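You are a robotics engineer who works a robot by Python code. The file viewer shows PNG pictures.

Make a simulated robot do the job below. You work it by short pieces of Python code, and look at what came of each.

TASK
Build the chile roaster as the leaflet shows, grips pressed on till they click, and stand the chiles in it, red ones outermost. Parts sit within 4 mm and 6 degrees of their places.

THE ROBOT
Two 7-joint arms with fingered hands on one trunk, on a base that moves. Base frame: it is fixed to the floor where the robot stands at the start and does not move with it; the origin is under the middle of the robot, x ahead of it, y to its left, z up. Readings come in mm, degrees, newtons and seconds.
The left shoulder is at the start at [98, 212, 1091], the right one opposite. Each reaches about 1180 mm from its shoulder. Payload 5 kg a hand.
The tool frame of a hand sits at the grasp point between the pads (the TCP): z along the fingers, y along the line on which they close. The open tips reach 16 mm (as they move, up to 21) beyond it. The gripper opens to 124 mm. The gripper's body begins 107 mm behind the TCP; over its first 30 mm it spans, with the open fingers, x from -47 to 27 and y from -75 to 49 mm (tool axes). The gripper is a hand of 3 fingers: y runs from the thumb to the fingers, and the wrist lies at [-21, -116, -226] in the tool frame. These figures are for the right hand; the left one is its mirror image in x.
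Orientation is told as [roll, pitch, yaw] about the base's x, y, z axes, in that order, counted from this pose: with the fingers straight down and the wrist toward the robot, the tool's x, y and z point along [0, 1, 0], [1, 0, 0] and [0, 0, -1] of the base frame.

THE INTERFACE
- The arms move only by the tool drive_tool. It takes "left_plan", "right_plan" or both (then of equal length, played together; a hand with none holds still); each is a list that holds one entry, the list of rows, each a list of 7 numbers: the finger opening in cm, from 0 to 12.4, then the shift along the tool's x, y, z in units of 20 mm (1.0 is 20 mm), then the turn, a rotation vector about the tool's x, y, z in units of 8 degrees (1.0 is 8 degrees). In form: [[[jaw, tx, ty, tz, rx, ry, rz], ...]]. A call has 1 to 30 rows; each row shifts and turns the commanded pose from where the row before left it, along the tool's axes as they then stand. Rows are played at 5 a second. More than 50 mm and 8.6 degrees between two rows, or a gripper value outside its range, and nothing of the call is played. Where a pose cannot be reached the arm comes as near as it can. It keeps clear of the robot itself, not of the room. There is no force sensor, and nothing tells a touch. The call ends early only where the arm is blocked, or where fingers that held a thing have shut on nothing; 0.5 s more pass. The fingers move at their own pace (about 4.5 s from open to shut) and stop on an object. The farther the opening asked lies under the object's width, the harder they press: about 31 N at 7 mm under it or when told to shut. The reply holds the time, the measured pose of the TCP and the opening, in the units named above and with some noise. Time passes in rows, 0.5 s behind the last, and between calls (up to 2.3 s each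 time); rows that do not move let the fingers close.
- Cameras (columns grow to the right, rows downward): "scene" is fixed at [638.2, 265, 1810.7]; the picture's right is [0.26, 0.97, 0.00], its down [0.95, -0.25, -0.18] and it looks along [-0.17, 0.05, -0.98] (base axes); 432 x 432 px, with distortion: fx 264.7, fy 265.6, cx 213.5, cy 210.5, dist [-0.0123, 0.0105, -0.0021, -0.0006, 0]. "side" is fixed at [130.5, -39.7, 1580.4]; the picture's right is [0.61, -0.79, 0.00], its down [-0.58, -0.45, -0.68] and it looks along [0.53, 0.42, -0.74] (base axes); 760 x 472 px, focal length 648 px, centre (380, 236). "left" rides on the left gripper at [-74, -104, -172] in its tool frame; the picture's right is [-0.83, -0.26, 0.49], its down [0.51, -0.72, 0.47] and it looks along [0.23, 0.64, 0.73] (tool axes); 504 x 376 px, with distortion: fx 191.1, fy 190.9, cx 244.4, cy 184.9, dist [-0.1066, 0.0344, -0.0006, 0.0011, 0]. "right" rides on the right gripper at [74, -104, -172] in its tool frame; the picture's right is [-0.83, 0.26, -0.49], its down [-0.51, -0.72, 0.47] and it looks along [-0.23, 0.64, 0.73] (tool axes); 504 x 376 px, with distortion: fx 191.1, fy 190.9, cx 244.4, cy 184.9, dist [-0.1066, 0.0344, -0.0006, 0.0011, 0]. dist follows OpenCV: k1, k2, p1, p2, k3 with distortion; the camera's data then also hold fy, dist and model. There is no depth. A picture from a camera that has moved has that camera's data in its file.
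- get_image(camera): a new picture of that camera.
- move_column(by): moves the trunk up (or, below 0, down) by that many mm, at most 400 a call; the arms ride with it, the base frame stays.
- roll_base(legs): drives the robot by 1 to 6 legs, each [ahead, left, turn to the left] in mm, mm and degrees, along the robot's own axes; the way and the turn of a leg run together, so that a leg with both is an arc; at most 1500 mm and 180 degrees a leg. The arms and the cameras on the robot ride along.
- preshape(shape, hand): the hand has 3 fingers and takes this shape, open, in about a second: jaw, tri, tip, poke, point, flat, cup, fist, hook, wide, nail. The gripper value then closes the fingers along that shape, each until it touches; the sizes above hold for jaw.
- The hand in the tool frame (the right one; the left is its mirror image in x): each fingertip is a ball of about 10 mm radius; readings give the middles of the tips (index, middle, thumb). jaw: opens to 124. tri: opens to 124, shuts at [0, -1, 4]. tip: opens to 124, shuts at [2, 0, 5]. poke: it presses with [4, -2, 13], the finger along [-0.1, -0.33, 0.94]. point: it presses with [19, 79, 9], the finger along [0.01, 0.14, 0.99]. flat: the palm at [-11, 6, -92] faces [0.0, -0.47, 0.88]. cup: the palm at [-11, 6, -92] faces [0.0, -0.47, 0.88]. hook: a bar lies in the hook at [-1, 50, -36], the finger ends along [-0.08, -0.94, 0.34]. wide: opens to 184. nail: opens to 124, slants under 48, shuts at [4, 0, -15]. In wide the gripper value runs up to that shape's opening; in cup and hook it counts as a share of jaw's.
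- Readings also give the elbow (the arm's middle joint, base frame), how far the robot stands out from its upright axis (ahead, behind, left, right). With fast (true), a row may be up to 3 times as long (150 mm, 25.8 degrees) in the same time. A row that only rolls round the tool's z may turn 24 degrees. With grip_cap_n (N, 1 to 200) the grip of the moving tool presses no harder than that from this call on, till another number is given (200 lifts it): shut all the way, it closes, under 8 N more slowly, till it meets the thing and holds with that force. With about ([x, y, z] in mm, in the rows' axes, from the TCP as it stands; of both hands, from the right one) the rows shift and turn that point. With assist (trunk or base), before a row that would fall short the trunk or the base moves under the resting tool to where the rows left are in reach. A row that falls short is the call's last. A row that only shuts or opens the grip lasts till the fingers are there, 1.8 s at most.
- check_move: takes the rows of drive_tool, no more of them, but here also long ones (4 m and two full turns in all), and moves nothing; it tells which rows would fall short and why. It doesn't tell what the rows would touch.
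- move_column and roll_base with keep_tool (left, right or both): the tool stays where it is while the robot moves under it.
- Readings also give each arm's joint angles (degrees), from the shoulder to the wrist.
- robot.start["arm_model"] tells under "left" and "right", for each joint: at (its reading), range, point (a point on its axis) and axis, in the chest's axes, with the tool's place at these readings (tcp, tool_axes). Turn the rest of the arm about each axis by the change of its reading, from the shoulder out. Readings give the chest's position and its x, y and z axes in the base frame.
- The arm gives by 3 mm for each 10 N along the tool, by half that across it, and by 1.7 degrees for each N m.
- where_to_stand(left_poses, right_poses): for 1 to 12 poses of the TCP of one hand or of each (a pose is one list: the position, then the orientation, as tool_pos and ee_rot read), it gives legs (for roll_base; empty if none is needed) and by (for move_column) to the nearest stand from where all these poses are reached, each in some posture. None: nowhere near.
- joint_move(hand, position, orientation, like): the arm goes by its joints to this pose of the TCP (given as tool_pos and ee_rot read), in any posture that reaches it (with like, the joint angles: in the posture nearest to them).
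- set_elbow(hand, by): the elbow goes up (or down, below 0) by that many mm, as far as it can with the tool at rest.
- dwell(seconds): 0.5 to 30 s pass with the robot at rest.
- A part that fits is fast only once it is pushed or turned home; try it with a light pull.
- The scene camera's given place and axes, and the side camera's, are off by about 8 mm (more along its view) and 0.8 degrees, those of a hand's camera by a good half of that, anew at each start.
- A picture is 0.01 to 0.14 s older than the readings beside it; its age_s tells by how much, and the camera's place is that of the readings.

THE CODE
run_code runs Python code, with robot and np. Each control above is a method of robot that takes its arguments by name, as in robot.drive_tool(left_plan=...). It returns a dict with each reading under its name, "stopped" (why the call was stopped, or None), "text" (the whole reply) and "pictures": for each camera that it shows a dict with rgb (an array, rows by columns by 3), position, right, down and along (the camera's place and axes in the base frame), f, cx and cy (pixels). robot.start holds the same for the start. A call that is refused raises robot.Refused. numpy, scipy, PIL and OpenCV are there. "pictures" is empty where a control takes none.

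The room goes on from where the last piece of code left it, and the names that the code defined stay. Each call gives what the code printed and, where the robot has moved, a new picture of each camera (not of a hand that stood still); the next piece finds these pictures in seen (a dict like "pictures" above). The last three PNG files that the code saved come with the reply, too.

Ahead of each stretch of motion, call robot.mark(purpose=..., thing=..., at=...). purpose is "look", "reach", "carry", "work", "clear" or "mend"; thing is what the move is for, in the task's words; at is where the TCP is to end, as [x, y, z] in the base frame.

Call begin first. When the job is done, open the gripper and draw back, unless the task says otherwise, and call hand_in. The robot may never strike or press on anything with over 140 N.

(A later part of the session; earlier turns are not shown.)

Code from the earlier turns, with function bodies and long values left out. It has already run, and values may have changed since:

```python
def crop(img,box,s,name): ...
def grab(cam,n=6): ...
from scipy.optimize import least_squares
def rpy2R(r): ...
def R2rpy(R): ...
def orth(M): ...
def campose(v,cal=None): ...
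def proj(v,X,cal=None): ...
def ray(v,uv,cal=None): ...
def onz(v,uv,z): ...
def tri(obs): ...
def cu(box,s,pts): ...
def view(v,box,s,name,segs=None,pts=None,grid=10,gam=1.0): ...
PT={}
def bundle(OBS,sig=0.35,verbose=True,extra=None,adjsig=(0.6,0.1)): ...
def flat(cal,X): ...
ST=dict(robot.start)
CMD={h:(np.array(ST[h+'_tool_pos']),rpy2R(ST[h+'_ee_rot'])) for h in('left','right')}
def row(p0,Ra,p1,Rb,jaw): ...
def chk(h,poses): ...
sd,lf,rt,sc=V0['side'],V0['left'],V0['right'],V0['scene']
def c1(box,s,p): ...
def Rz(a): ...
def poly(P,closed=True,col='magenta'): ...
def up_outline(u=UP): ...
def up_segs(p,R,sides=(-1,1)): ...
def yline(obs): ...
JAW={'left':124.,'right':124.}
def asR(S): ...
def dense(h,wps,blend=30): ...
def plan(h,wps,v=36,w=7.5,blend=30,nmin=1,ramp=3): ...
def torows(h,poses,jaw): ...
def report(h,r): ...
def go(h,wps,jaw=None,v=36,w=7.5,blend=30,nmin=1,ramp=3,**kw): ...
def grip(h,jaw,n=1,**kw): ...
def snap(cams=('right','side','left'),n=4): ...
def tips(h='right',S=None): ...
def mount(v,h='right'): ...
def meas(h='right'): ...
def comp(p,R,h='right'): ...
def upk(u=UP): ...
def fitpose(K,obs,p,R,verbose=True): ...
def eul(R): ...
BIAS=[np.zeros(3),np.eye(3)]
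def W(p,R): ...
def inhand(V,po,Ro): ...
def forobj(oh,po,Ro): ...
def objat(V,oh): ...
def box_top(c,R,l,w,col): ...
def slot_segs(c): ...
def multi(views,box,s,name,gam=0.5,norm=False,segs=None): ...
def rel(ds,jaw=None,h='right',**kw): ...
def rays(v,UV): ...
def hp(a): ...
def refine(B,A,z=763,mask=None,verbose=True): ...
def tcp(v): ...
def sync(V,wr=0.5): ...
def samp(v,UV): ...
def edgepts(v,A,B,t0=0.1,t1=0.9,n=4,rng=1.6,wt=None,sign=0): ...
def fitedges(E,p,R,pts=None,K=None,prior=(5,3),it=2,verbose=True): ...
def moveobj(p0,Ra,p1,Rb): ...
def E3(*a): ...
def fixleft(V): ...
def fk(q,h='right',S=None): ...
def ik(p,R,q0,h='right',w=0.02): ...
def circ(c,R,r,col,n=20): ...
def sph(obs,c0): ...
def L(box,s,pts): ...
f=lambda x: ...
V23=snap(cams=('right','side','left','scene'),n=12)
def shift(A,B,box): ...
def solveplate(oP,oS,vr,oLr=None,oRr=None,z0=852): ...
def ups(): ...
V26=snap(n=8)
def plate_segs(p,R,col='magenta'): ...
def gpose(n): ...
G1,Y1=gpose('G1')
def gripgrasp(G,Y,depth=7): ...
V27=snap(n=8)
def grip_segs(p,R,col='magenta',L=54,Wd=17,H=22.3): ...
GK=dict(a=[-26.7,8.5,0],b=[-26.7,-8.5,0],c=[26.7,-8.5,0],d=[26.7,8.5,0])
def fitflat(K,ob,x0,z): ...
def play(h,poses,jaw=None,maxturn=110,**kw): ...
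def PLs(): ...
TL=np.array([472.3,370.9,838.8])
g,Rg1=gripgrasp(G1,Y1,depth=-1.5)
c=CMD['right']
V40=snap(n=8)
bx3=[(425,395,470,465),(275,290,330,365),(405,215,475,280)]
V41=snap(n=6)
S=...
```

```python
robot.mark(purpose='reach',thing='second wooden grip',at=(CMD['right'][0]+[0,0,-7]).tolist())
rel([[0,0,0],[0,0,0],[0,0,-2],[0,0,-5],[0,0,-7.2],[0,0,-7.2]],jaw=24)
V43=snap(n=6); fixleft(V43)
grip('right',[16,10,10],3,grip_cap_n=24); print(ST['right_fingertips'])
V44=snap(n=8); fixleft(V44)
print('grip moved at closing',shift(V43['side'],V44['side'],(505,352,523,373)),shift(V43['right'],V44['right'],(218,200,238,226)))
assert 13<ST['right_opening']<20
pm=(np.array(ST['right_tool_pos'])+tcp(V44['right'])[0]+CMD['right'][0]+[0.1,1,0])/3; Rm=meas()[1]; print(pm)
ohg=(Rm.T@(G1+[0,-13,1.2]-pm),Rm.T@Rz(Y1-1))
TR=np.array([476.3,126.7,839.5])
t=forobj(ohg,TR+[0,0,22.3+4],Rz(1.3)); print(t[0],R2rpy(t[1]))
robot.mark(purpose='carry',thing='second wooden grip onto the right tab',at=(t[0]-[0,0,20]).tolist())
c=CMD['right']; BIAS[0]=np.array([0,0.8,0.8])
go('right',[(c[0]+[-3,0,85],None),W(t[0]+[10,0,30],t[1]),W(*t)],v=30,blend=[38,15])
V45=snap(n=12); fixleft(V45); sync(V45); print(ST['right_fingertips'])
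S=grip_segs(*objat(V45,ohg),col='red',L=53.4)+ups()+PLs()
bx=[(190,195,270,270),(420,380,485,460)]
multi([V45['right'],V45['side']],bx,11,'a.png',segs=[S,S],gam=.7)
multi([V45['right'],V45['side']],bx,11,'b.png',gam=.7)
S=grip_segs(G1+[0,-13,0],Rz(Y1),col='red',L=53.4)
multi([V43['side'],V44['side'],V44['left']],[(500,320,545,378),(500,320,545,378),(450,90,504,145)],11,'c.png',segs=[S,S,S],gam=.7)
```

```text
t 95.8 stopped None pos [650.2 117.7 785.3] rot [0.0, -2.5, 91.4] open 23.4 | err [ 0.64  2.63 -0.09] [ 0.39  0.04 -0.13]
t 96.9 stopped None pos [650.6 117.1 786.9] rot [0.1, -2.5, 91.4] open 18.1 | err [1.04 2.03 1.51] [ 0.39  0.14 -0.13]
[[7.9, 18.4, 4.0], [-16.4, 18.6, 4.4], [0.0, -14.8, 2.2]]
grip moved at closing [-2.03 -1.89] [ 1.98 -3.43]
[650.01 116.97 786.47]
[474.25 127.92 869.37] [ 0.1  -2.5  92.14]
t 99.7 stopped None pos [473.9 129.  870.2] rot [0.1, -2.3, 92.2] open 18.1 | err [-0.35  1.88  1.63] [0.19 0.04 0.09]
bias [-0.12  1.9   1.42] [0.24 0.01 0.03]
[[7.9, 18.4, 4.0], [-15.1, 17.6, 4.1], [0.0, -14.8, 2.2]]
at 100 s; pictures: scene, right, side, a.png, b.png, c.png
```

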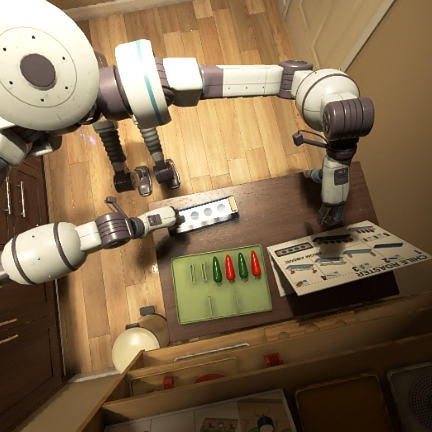

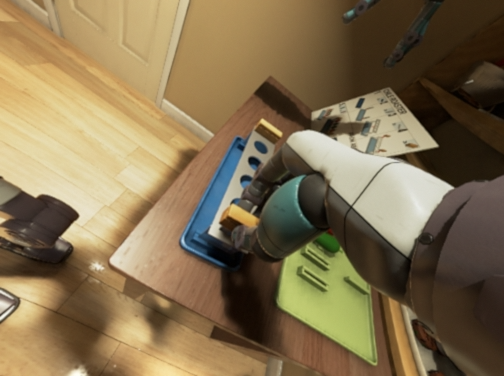

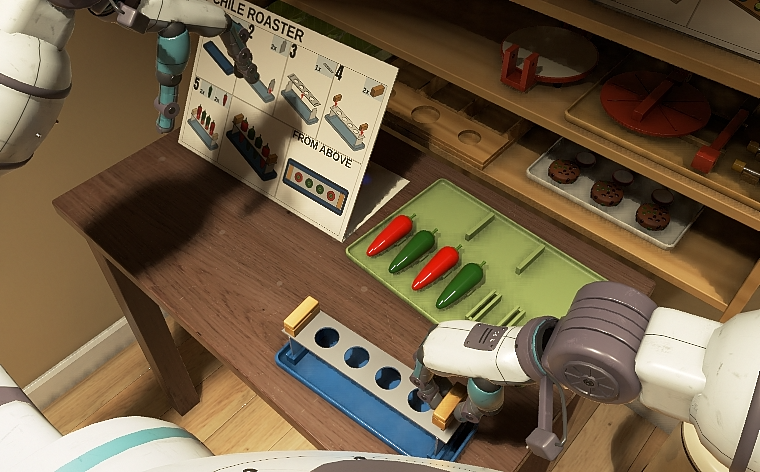

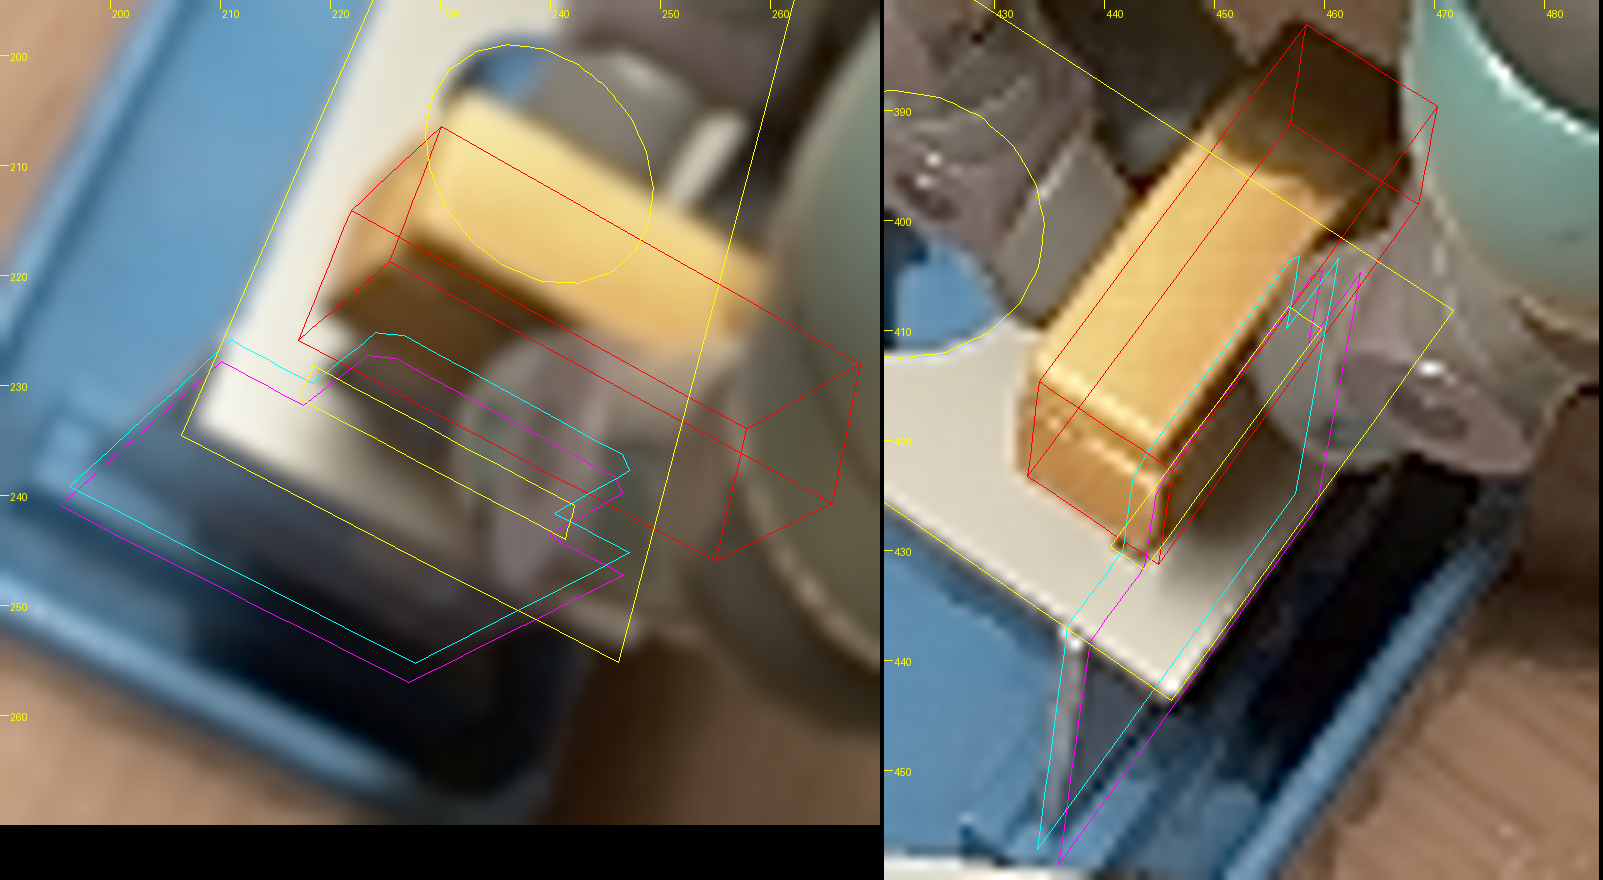

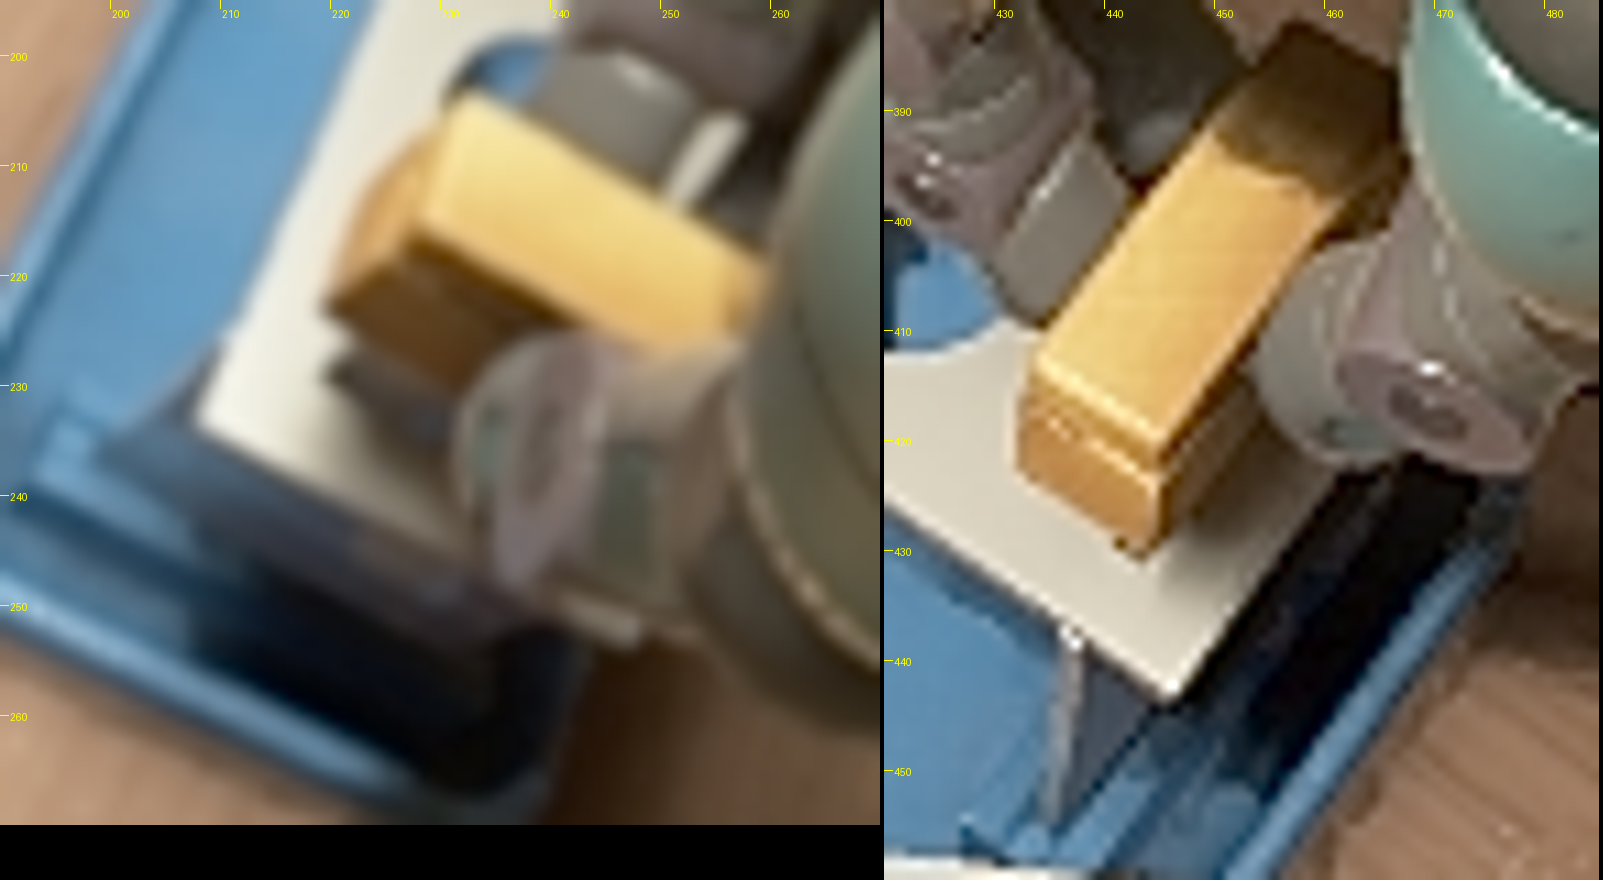

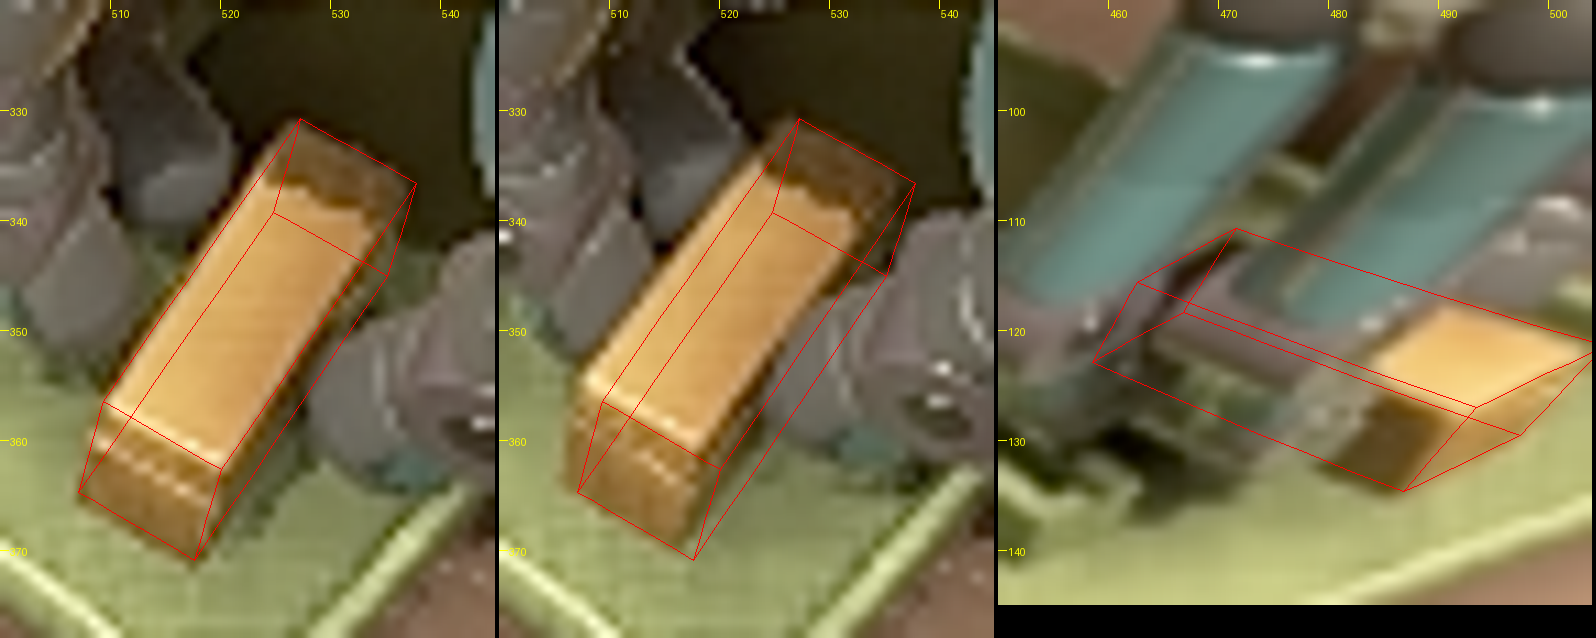

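```python
GK={k:[v[0],v[1],-23. if v[2] else 0] for k,v in GK.items()}
print('in hand V44->V45',shift(V44['right'],V45['right'],(222,205,240,222)))
oR45=cu((190,195),11,dict(a=(466,92),b=(412,232),B=(319,308),A=(372,176)))
ob=[(V44['side'],cu((500,320),11,dict(a=(79,383),b=(199,450),A=(63,478),B=(184,547),d=(291,115)))),(V44['left'],cu((450,90),11,dict(a=(457,405),A=(394,495))))]
p44,R44=fitpose(GK,ob,G1+[0,-13,0],Rz(Y1)); print('at grasp',p44,eul(R44))
vr,vs=V45['right'],V45['side']
Dp=onz(vs,c1((420,380),11,(287,697)),823); print(Dp)
st={'PRnr':(PT['PRnr'],c1((190,195),11,(31,478))),'D':(Dp,c1((190,195),11,(195,424)))}
def adjust(v,st):
    def f(x):
        v['adj']=x; return np.r_[np.concatenate([(proj(v,X)[0]-u)/.35 for X,u in st.values()]),x/np.repeat([.8,.08],3)]
    s=least_squares(f,np.zeros(6)); v['adj']=s.x; print('adj',s.x,s.fun[:-6]*.35)
adjust(vr,st)
ob=[(vr,oR45),(vs,cu((420,380),11,dict(a=(144,370),b=(278,452),A=(128,465),B=(269,552),d=(416,22))))]
p0,Rq=objat(V45,ohg); print('pred',p0,eul(Rq))
pg,Rgr=fitpose(GK,ob,p0,Rq); print(pg,eul(Rgr),'bottom',pg+Rgr@[0,0,-23])
E=[(vr,GK['a'],GK['d'],dict(t0=.08,t1=.65,n=4)),(vr,GK['b'],GK['c'],dict(t0=.05,t1=.32,n=2)),(vs,GK['a'],GK['d'],dict(t0=.15,t1=.65,n=4)),(vs,GK['b'],GK['c'],dict(t0=.05,t1=.65,n=4))]
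pg,Rgr=fitedges(E,np.r_[pg[:2],p0[2]+p44[2]-782.9],Rgr,ob,GK,prior=(5,5,.7,3,3,3),it=3); print(pg,eul(Rgr),'bottom',pg+Rgr@[0,0,-23])
S=grip_segs(pg,Rgr,col='red',L=53.4,H=23)
multi([vr,vs],bx,11,'a.png',segs=[S,S],gam=.7)
print([onz(V40['side'],c1((425,395),9,p),839.5) for p in[(178,252),(300,86)]])
```

```text
in hand V44->V45 [0.09 0.29]
res [ 0.43 -0.28  0.12 -0.18  0.14  0.28 -0.46  0.17  0.17 -0.42  0.1   0.67  0.14  0.12]
at grasp [652.02 118.08 783.07] [-2.81  1.19 -0.41]
[447.01 113.33 823.  ]
adj [-0.68 -1.04 -0.45 -0.06  0.04  0.01] [-0.48  0.2   0.16 -0.03]
pred [475.61 126.62 865.59] [-0.16 -0.01  1.24]
res [ 0.14  0.11  0.22 -0.28 -0.28  0.03 -0.22  0.3   0.21 -0.31  0.14  0.47  0.24  0.09 -0.74  0.31  0.04 -0.72]
[475.6  128.51 869.3 ] [0.7  0.91 0.91] bottom [475.23 128.78 846.31]
right [0.19 0.09 0.   0.01] | right [-0.01  0.09] | side [ 0.01  0.01  0.02 -0.18] | side [0.   0.01 0.22 0.13] | 
sd [0.31 0.2  0.42 0.77 0.98 0.6 ]
[475.86 129.58 868.72] [-0.09  0.96  1.55] bottom [475.48 129.54 845.72]
[array([460.51, 125.82, 839.5 ]), array([490.98, 126.39, 839.5 ])]
at 100 s; pictures: a.png
```

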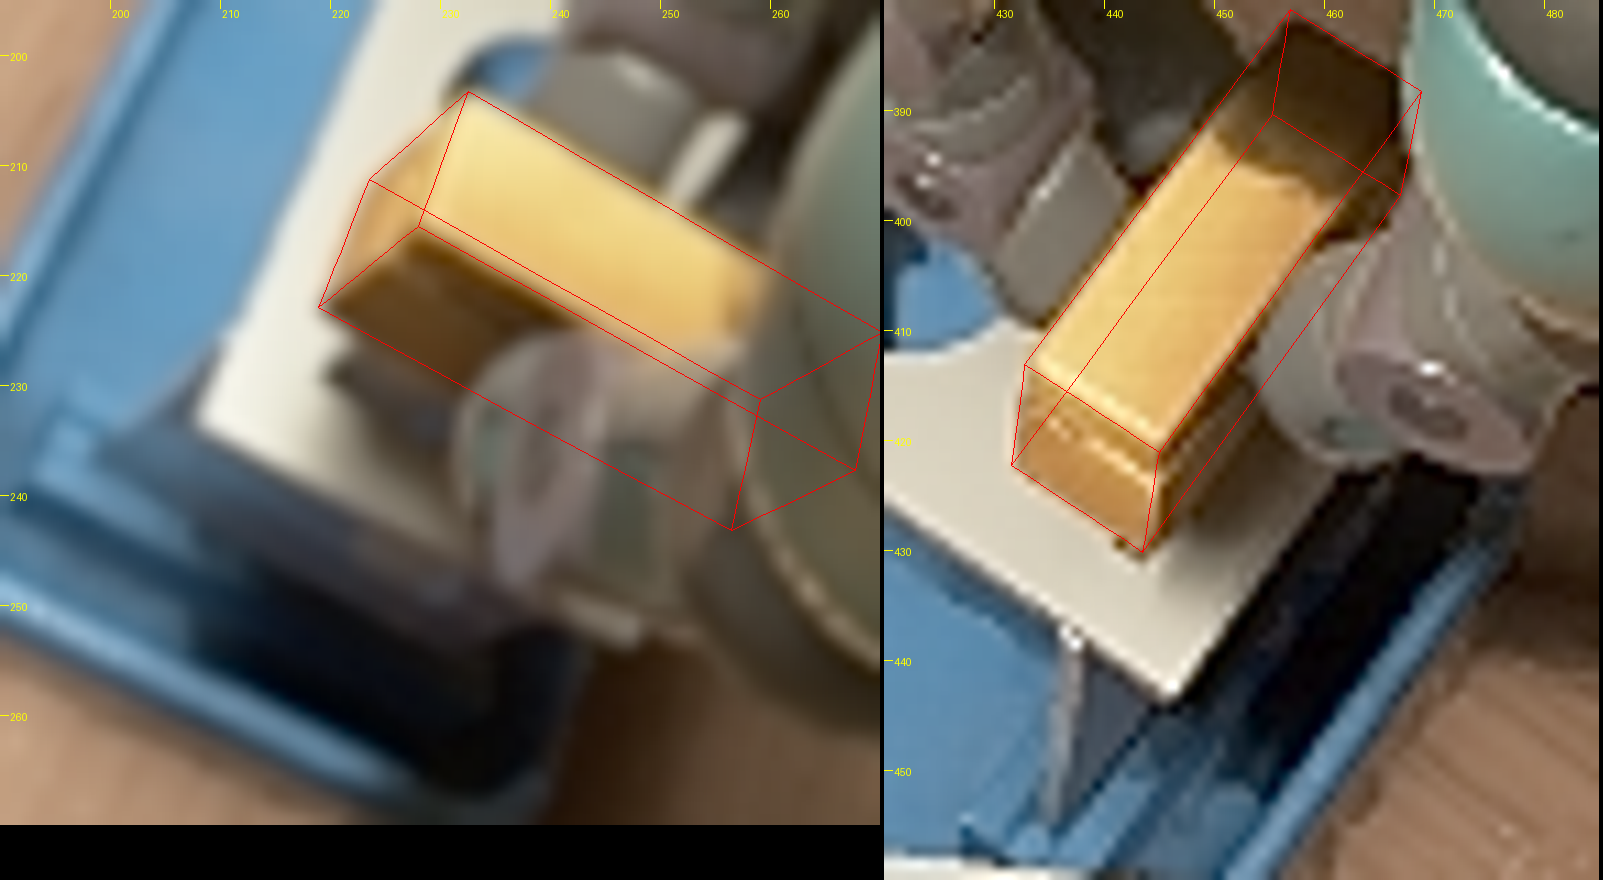

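```python
TR=np.array([475.95,126.2,839.5]); b0=np.array([475.9,129.5,844.8]); R0g=E3(-0.4,0.9,1.3)
t=moveobj(b0,R0g,TR+[0,0,1.8],Rz(1.2))
go('right',[t],v=3,w=1.2,ramp=2)
V46=snap(n=10); fixleft(V46)
S=grip_segs(TR+[0,0,24.8],Rz(1.2),col='red',L=53.4,H=23)
adjust(V46['right'],{'D':(Dp,c1((190,195),11,(195,424))+shift(V45['right'],V46['right'],(202,226,216,238)))})
multi([V46['right'],V46['side']],bx,11,'a.png',segs=[S,S],gam=.7)
X0=b0+R0g@[-24,0,16]; X1=TR+[0,0,1.8]+Rz(1.2)@[-24,0,16]
print('side shift',shift(V45['side'],V46['side'],(429,408,449,428)),'expected',proj(sd,X1)-proj(sd,X0))
print((proj(sd,X0+np.eye(3))-proj(sd,X0)).T)
```

```text
t 100.7 stopped None pos [474.  125.1 864.2] rot [-0.5, -2.8, 92.1] open 18.1 | err [ 0.07  1.45 -0.82] [0.29 0.34 0.07]
adj [ 0.13 -0.69 -0.33 -0.03 -0.   -0.01] [-0.06  0.17]
side shift [2.38 4.03] expected [[2.05 3.27]]
[[ 0.48 -0.7   0.05]
 [-0.62 -0.48 -0.39]]
at 101 s; pictures: scene, right, side, a.png
```

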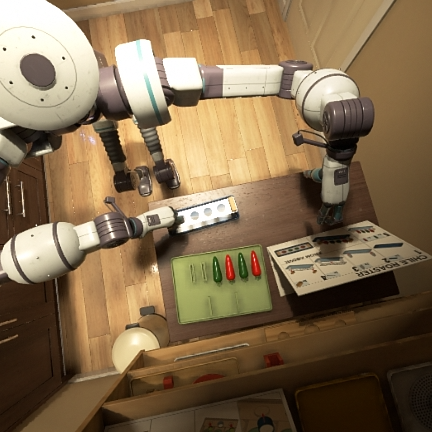

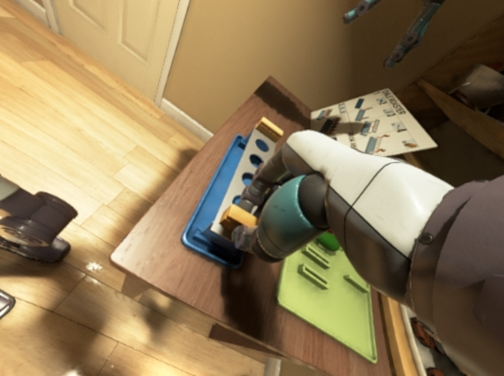

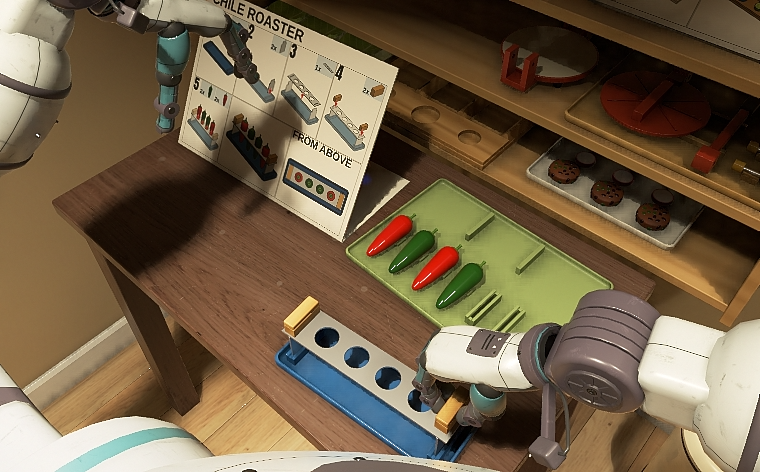

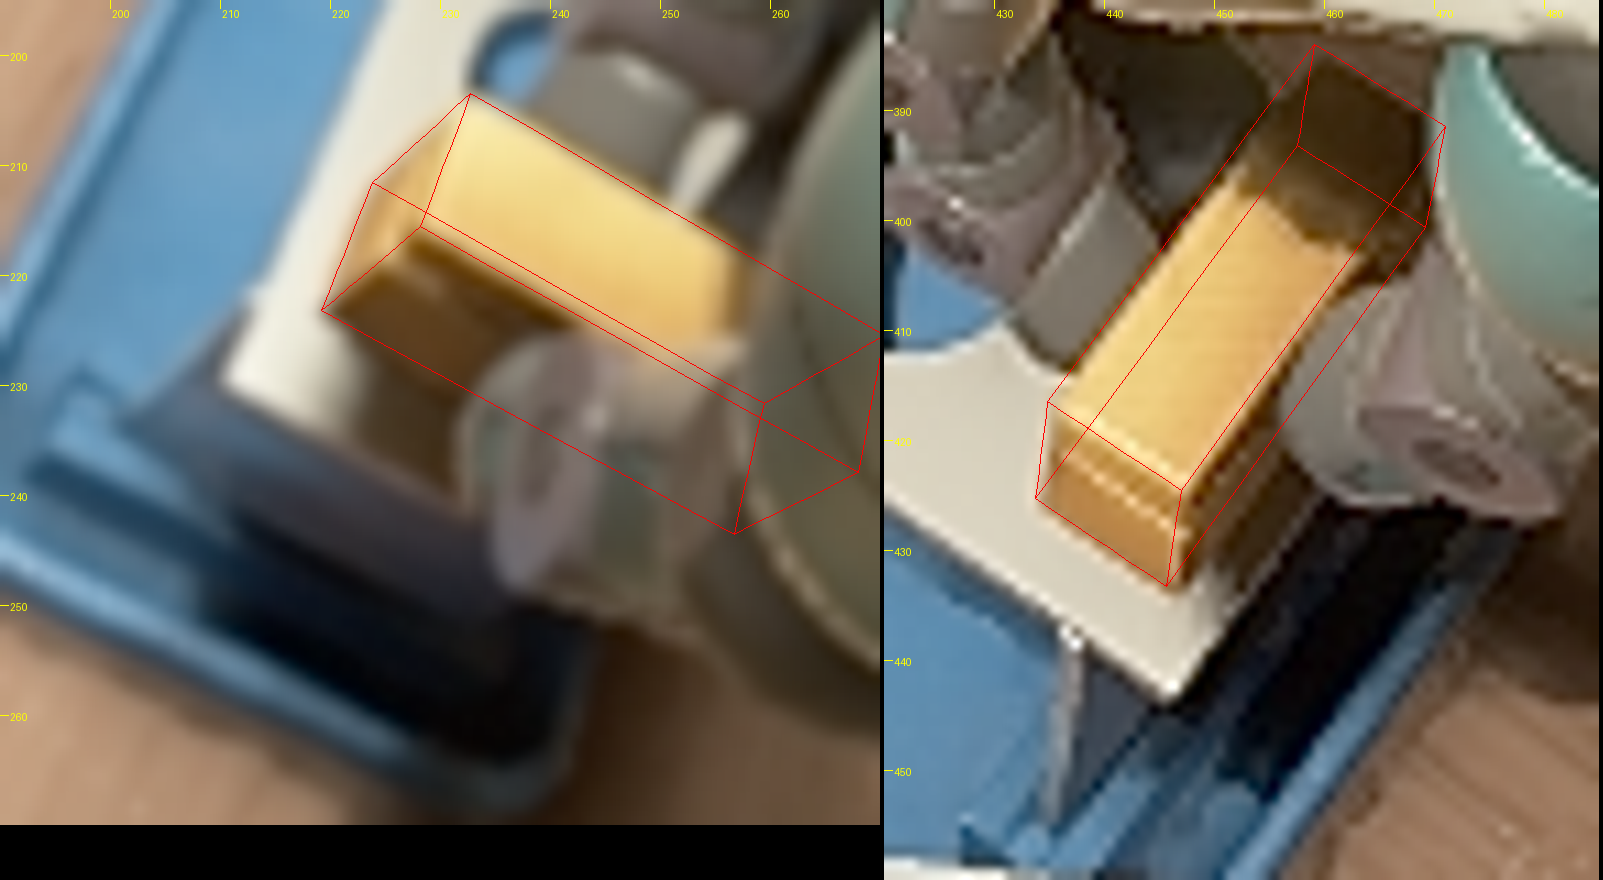

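```python
import inspect
print(CMD['right'][0], R2rpy(CMD['right'][1]), JAW)
print({k:v for k,v in ST.items() if k not in('pictures','text')})
```

```text
[473.93 123.65 865.02] [-0.83 -2.49 92.05] {'left': 124.0, 'right': 10.0}
{'stopped': None, 'time_s': 100.7, 'left_tool_pos': [549.8, 585.0, 1066.5], 'left_ee_rot': [0.0, 0.0, 0.1], 'left_opening': 123.6, 'left_shape': 'jaw', 'left_fingertips': [[-9.4, 71.3, 3.9], [16.0, 71.4, 5.1], [0.6, -72.1, 1.8]], 'left_joint angles': [36.2, 73.9, 41.7, 115.0, 79.9, -98.8, 14.0], 'left_elbow': [125.8, 678.4, 983.8], 'right_tool_pos': [474.0, 125.1, 864.2], 'right_ee_rot': [-0.5, -2.8, 92.1], 'right_opening': 18.1, 'right_shape': 'jaw', 'right_fingertips': [[7.9, 18.4, 4.0], [-15.0, 17.7, 3.2], [0.0, -14.8, 2.2]], 'right_joint angles': [138.3, 31.9, -103.5, 130.5, 88.0, -38.6, 7.8], 'right_elbow': [516.8, -433.8, 1176.1], 'trunk travel left (down, up)': [-280.0, 284.0], 'robot x, y, heading': [-2.4, -0.2, -0.2], 'stands out': [646.0, 296.0, 757.0, 517.0], 'chest position': [81.4, -0.4, 1103.0], 'chest axes': [[0.8101, 0.0, -0.5863], [0.0, 1.0, 0.0], [0.5863, 0.0, 0.8101]], 'arm_model': {'left': {'at': [36.32, 74.01, 41.65, 114.93, 79.96, -98.87, 14.0], 'range': [[-66.0, 170.0], [-23.0, 147.0], [-147.0, 147.0], [2.0, 144.0], [-164.0, 164.0], [-115.0, 115.0], [-172.0, 172.0]], 'point': [[20.0, 127.9, 0.0], [20.0, 211.7, 0.0], [43.4, 349.7, -31.9], [106.1, 678.2, -71.8], [133.7, 678.5, 71.4], [174.0, 606.6, 360.2], [226.5, 606.6, 344.0]], 'axis': [[0.0, -1.0, 0.0], [0.8057, 0.0, 0.5924], [-0.1632, -0.9613, 0.2219], [0.9609, -0.2058, -0.1851], [-0.134, 0.2392, -0.9617], [-0.0711, -0.9703, -0.2314], [-0.956, 0.0, 0.2935]], 'slides': [False, False, False, False, False, False, False], 'tcp': [400.0, 585.3, 245.5], 'tool_axes': [[0.0, 1.0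, 0.0001], [0.8097, -0.0001, 0.5869], [0.5869, 0.0001, -0.8097]]}, 'right': {'at': [107.97, 26.24, -53.36, 121.21, 48.39, -115.17, 68.94], 'range': [[-66.0, 170.0], [-23.0, 147.0], [-147.0, 147.0], [2.0, 144.0], [-164.0, 164.0], [-115.0, 115.0], [-172.0, 172.0]], 'point': [[20.0, -128.0, 0.0], [20.0, -211.7, 0.0], [142.4, -275.2, 39.7], [433.7, -397.4, 156.7], [418.8, -278.2, 239.4], [325.4, -24.6, 370.2], [378.0, -24.6, 354.1]], 'axis': [[0.0, -1.0, 0.0], [0.3085, 0.0, -0.9512], [0.8532, -0.4421, 0.2767], [-0.4986, -0.5353, 0.6818], [-0.311, 0.8446, 0.4357], [0.2738, -0.3594, 0.8921], [0.956, -0.0001, -0.2935]], 'slides': [False, False, False, False, False, False, False], 'tcp': [551.5, -3.3, 255.6], 'tool_axes': [[0.0001, 1.0, 0.0], [0.8097, -0.0001, 0.5869], [0.5869, 0.0, -0.8097]]}}, "right joints allow a turn about the tool's z of": [140.0, -190.0], 'right hand out of reach, approached as far as the arm can': 'row 18 (row 18: joint 3, 7 at its end (1 is at the shoulder); short by 2.0 mm and 8.0 degrees)'}
at 101 s; pictures: none, as the robot has not moved
```

```python
robot.mark(purpose='carry',thing='second grip',at=[474,125.5,857])
r=rel([[0,0.45,0],[0,0.45,-1.2],[0,0.45,-2.6],[0,0.45,-4.5],[0,0.45,-7]])
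V47=snap()
print(ST['right_tool_pos'],ST['right_ee_rot'],ST['right_opening'])
J=np.array([[.48,-.7,.05],[-.62,-.48,-.39]])
print('side shift',shift(V46['side'],V47['side'],(431,412,451,432)),'expected',J@np.array([0,.45,-7]))
bx=[(190,195,270,270),(420,380,485,460)]
multi([V46['right'],V47['right']],bx[0],8,'a.png',gam=.7)
multi([V46['side'],V47['side']],bx[1],8,'b.png',gam=.7)
```

```text
t 102.1 stopped None pos [475.2 125.2 858.4] rot [-0.5, -2.8, 92.1] open 18.1 | err [1.27 1.1  0.38] [0.29 0.34 0.07]
[475.2, 125.2, 858.4] [-0.5, -2.8, 92.1] 18.1
side shift [-1.18  2.04] expected [-0.67  2.51]
at 102 s; pictures: scene, right, side, a.png, b.png
```

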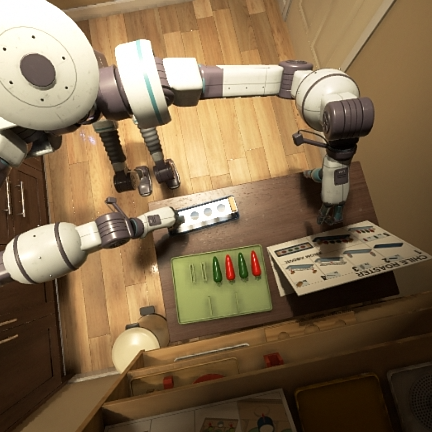

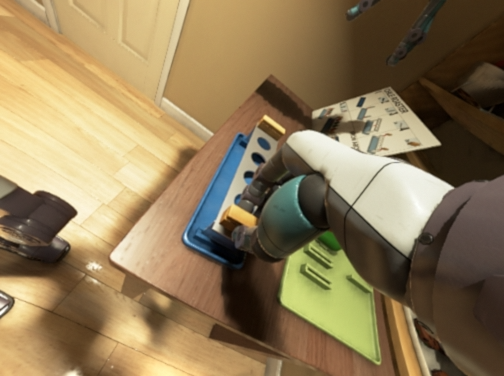

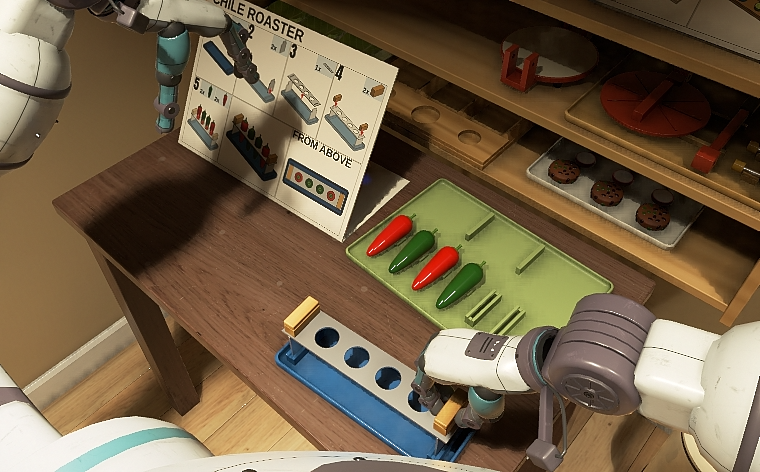

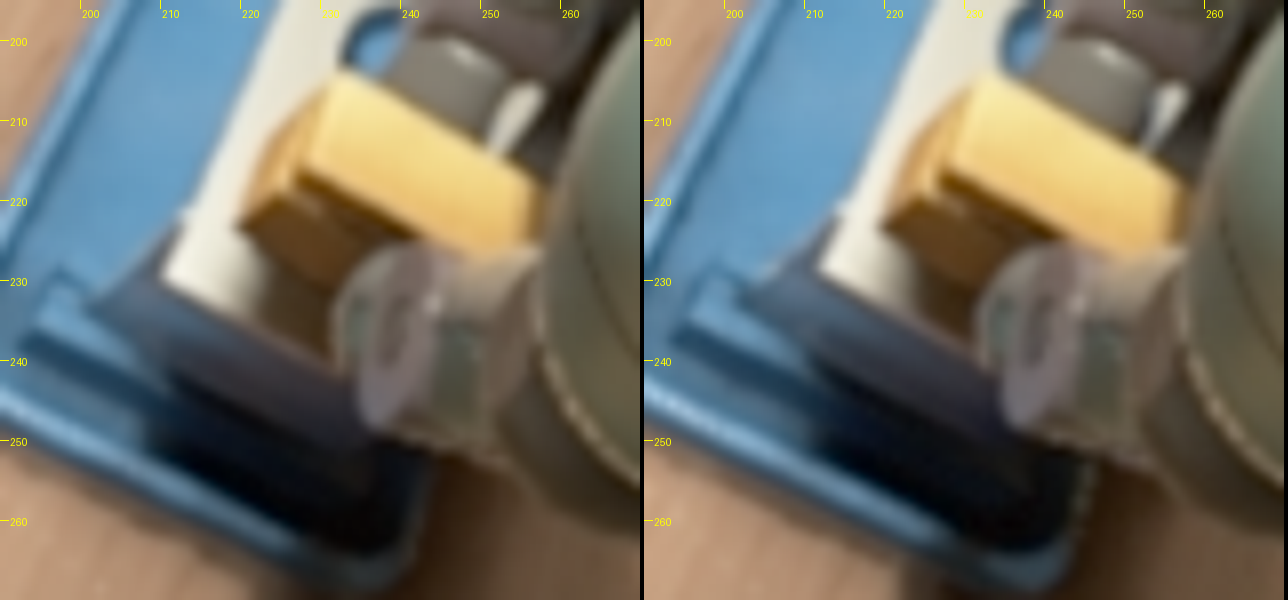

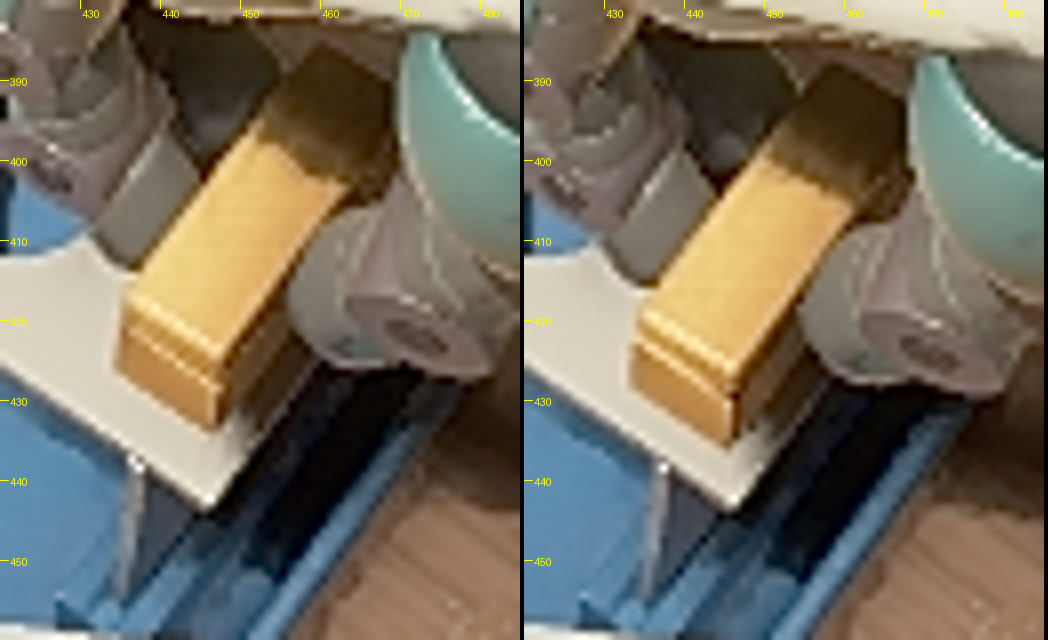

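```python
robot.mark(purpose='work',thing='second grip',at=[474.5,125.5,848])
r=rel([[0,0,-2],[0,0,-5],[0,0,-8],[0,0,-11],[0,0,-13],[0,0,-15]],jaw=8,grip_cap_n=200)
V48=snap()
print(ST['right_tool_pos'],ST['right_ee_rot'],ST['right_opening'],ST['right_fingertips'])
def shift2(A,B,box,g0=(0,0)):
    B2=dict(B); B2['rgb']=np.roll(np.asarray(B['rgb']),(-int(g0[1]),-int(g0[0])),(0,1))
    return shift(A,B2,box)+[int(g0[0]),int(g0[1])]
print('side shift',shift2(V47['side'],V48['side'],(430,414,450,430),(0,3)),'per 10 mm',J@np.array([0,0,-10]))
print('inhand',shift(V47['right'],V48['right'],(226,203,256,226)))
multi([V47['right'],V48['right']],bx[0],8,'a.png',gam=.7)
multi([V47['side'],V48['side']],bx[1],8,'b.png',gam=.7)
```

```text
t 103.5 stopped None pos [475.  125.9 848.4] rot [-0.6, -2.9, 92.1] open 16.5 | err [1.07 1.8  5.38] [0.4  0.25 0.07]
[475.0, 125.9, 848.4] [-0.6, -2.9, 92.1] 16.5 [[8.3, 17.2, 3.9], [-15.5, 17.4, 4.5], [-1.2, -14.9, 1.7]]
side shift [-0.42  3.87] per 10 mm [-0.5  3.9]
inhand [0.11 0.43]
at 103 s; pictures: scene, right, side, a.png, b.png
```

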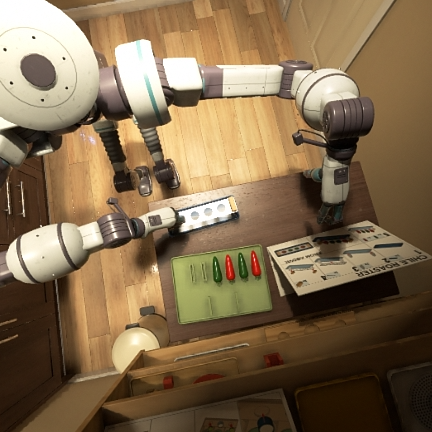

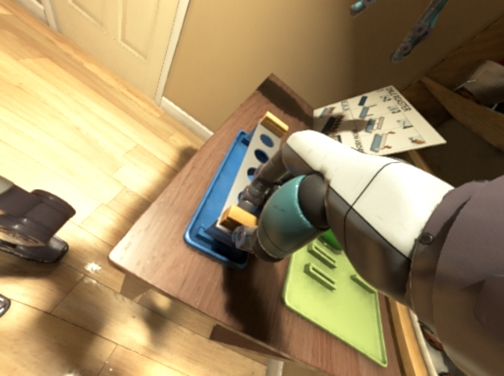

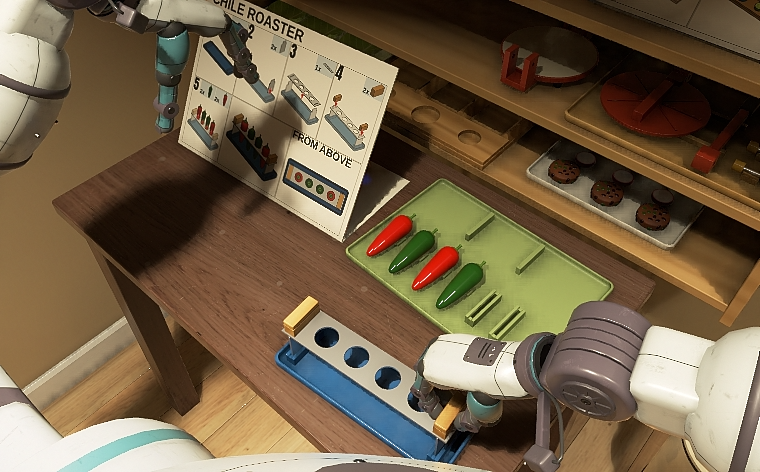

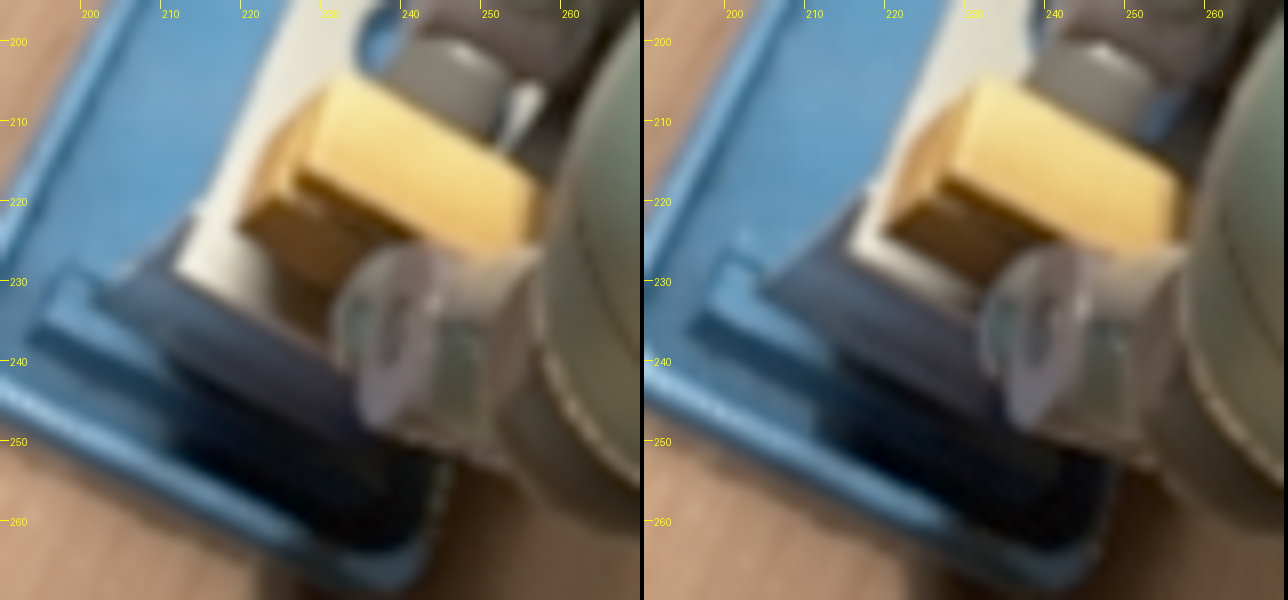

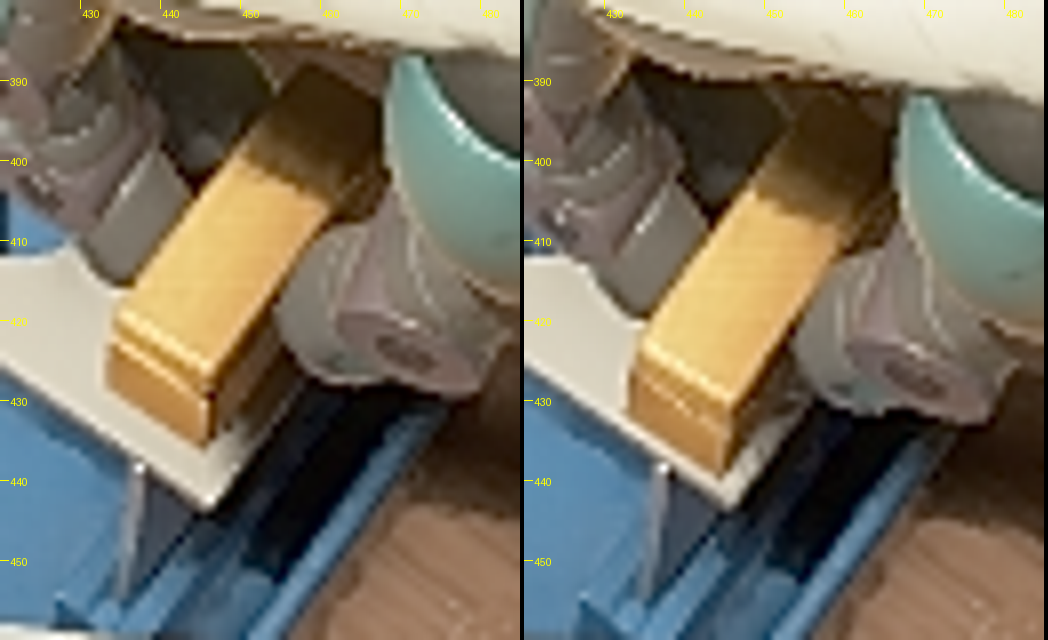

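```python
r=rel([[0,0,-2],[0,0,-3.8]])
V49=snap()
print(ST['right_tool_pos'],ST['right_ee_rot'],ST['right_opening'],ST['right_fingertips'])
print('side shift',shift(V48['side'],V49['side'],(430,418,450,434)))
print('inhand',shift(V48['right'],V49['right'],(226,203,256,226)))
print('plate',shift(V46['side'],V49['side'],(372,364,404,394)))
```

```text
t 104.3 stopped None pos [475.1 126.4 847.9] rot [-0.8, -3.0, 92.1] open 17.2 | err [1.17 2.3  8.68] [0.5  0.05 0.06]
[475.1, 126.4, 847.9] [-0.8, -3.0, 92.1] 17.2 [[8.3, 17.2, 3.9], [-15.5, 17.4, 4.5], [-0.3, -15.3, 1.8]]
side shift [-0.4  -0.15]
inhand [ 0.09 -0.38]
plate [-0.32 -0.22]
at 104 s; pictures: scene, side
```

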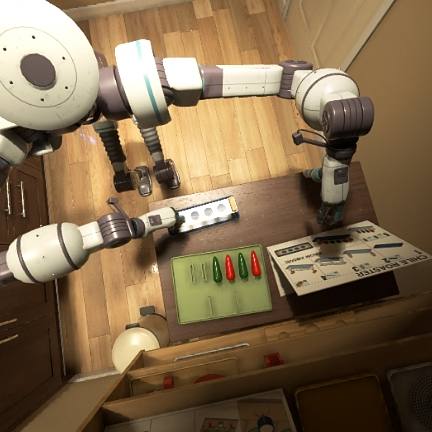

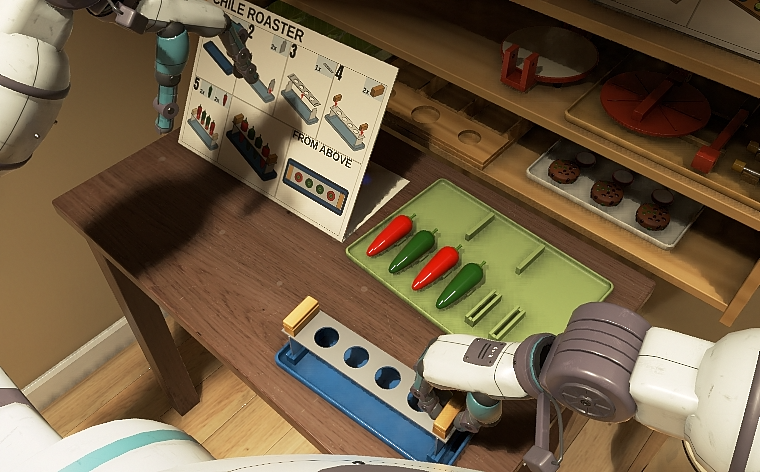

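```python
robot.mark(purpose='work',thing='second grip',at=[475,125.5,852])
r=rel([[0,0,3],[0,0,7],[0,0,11],[0,0,13.5]])
V50=snap()
print(ST['right_tool_pos'],ST['right_ee_rot'],ST['right_opening'],ST['right_fingertips'])
print('side shift',shift(V49['side'],V50['side'],(430,418,450,434)))
print('inhand',shift(V49['right'],V50['right'],(226,203,256,226)))
print('plate H3',shift(V49['side'],V50['side'],(372,364,404,394)))
print('plate corner',shift(V49['side'],V50['side'],(428,434,452,447)))
print('pan',shift(V49['side'],V50['side'],(340,400,400,440)))
multi([V49['right'],V50['right']],bx[0],8,'a.png',gam=.7)
multi([V49['side'],V50['side']],bx[1],8,'b.png',gam=.7)
```

```text
t 105.3 stopped None pos [475.1 125.6 850.4] rot [-0.6, -2.8, 92.1] open 15.9 | err [ 1.17  1.5  -2.32] [0.3  0.25 0.07]
[475.1, 125.6, 850.4] [-0.6, -2.8, 92.1] 15.9 [[8.3, 17.2, 3.9], [-15.1, 17.3, 4.4], [-0.3, -15.3, 1.8]]
side shift [ 1.27 -0.77]
inhand [-0.68  0.41]
plate H3 [ 0.72 -0.15]
plate corner [ 0.9  -0.72]
pan [ 0.01 -0.02]
at 105 s; pictures: scene, right, side, a.png, b.png
```

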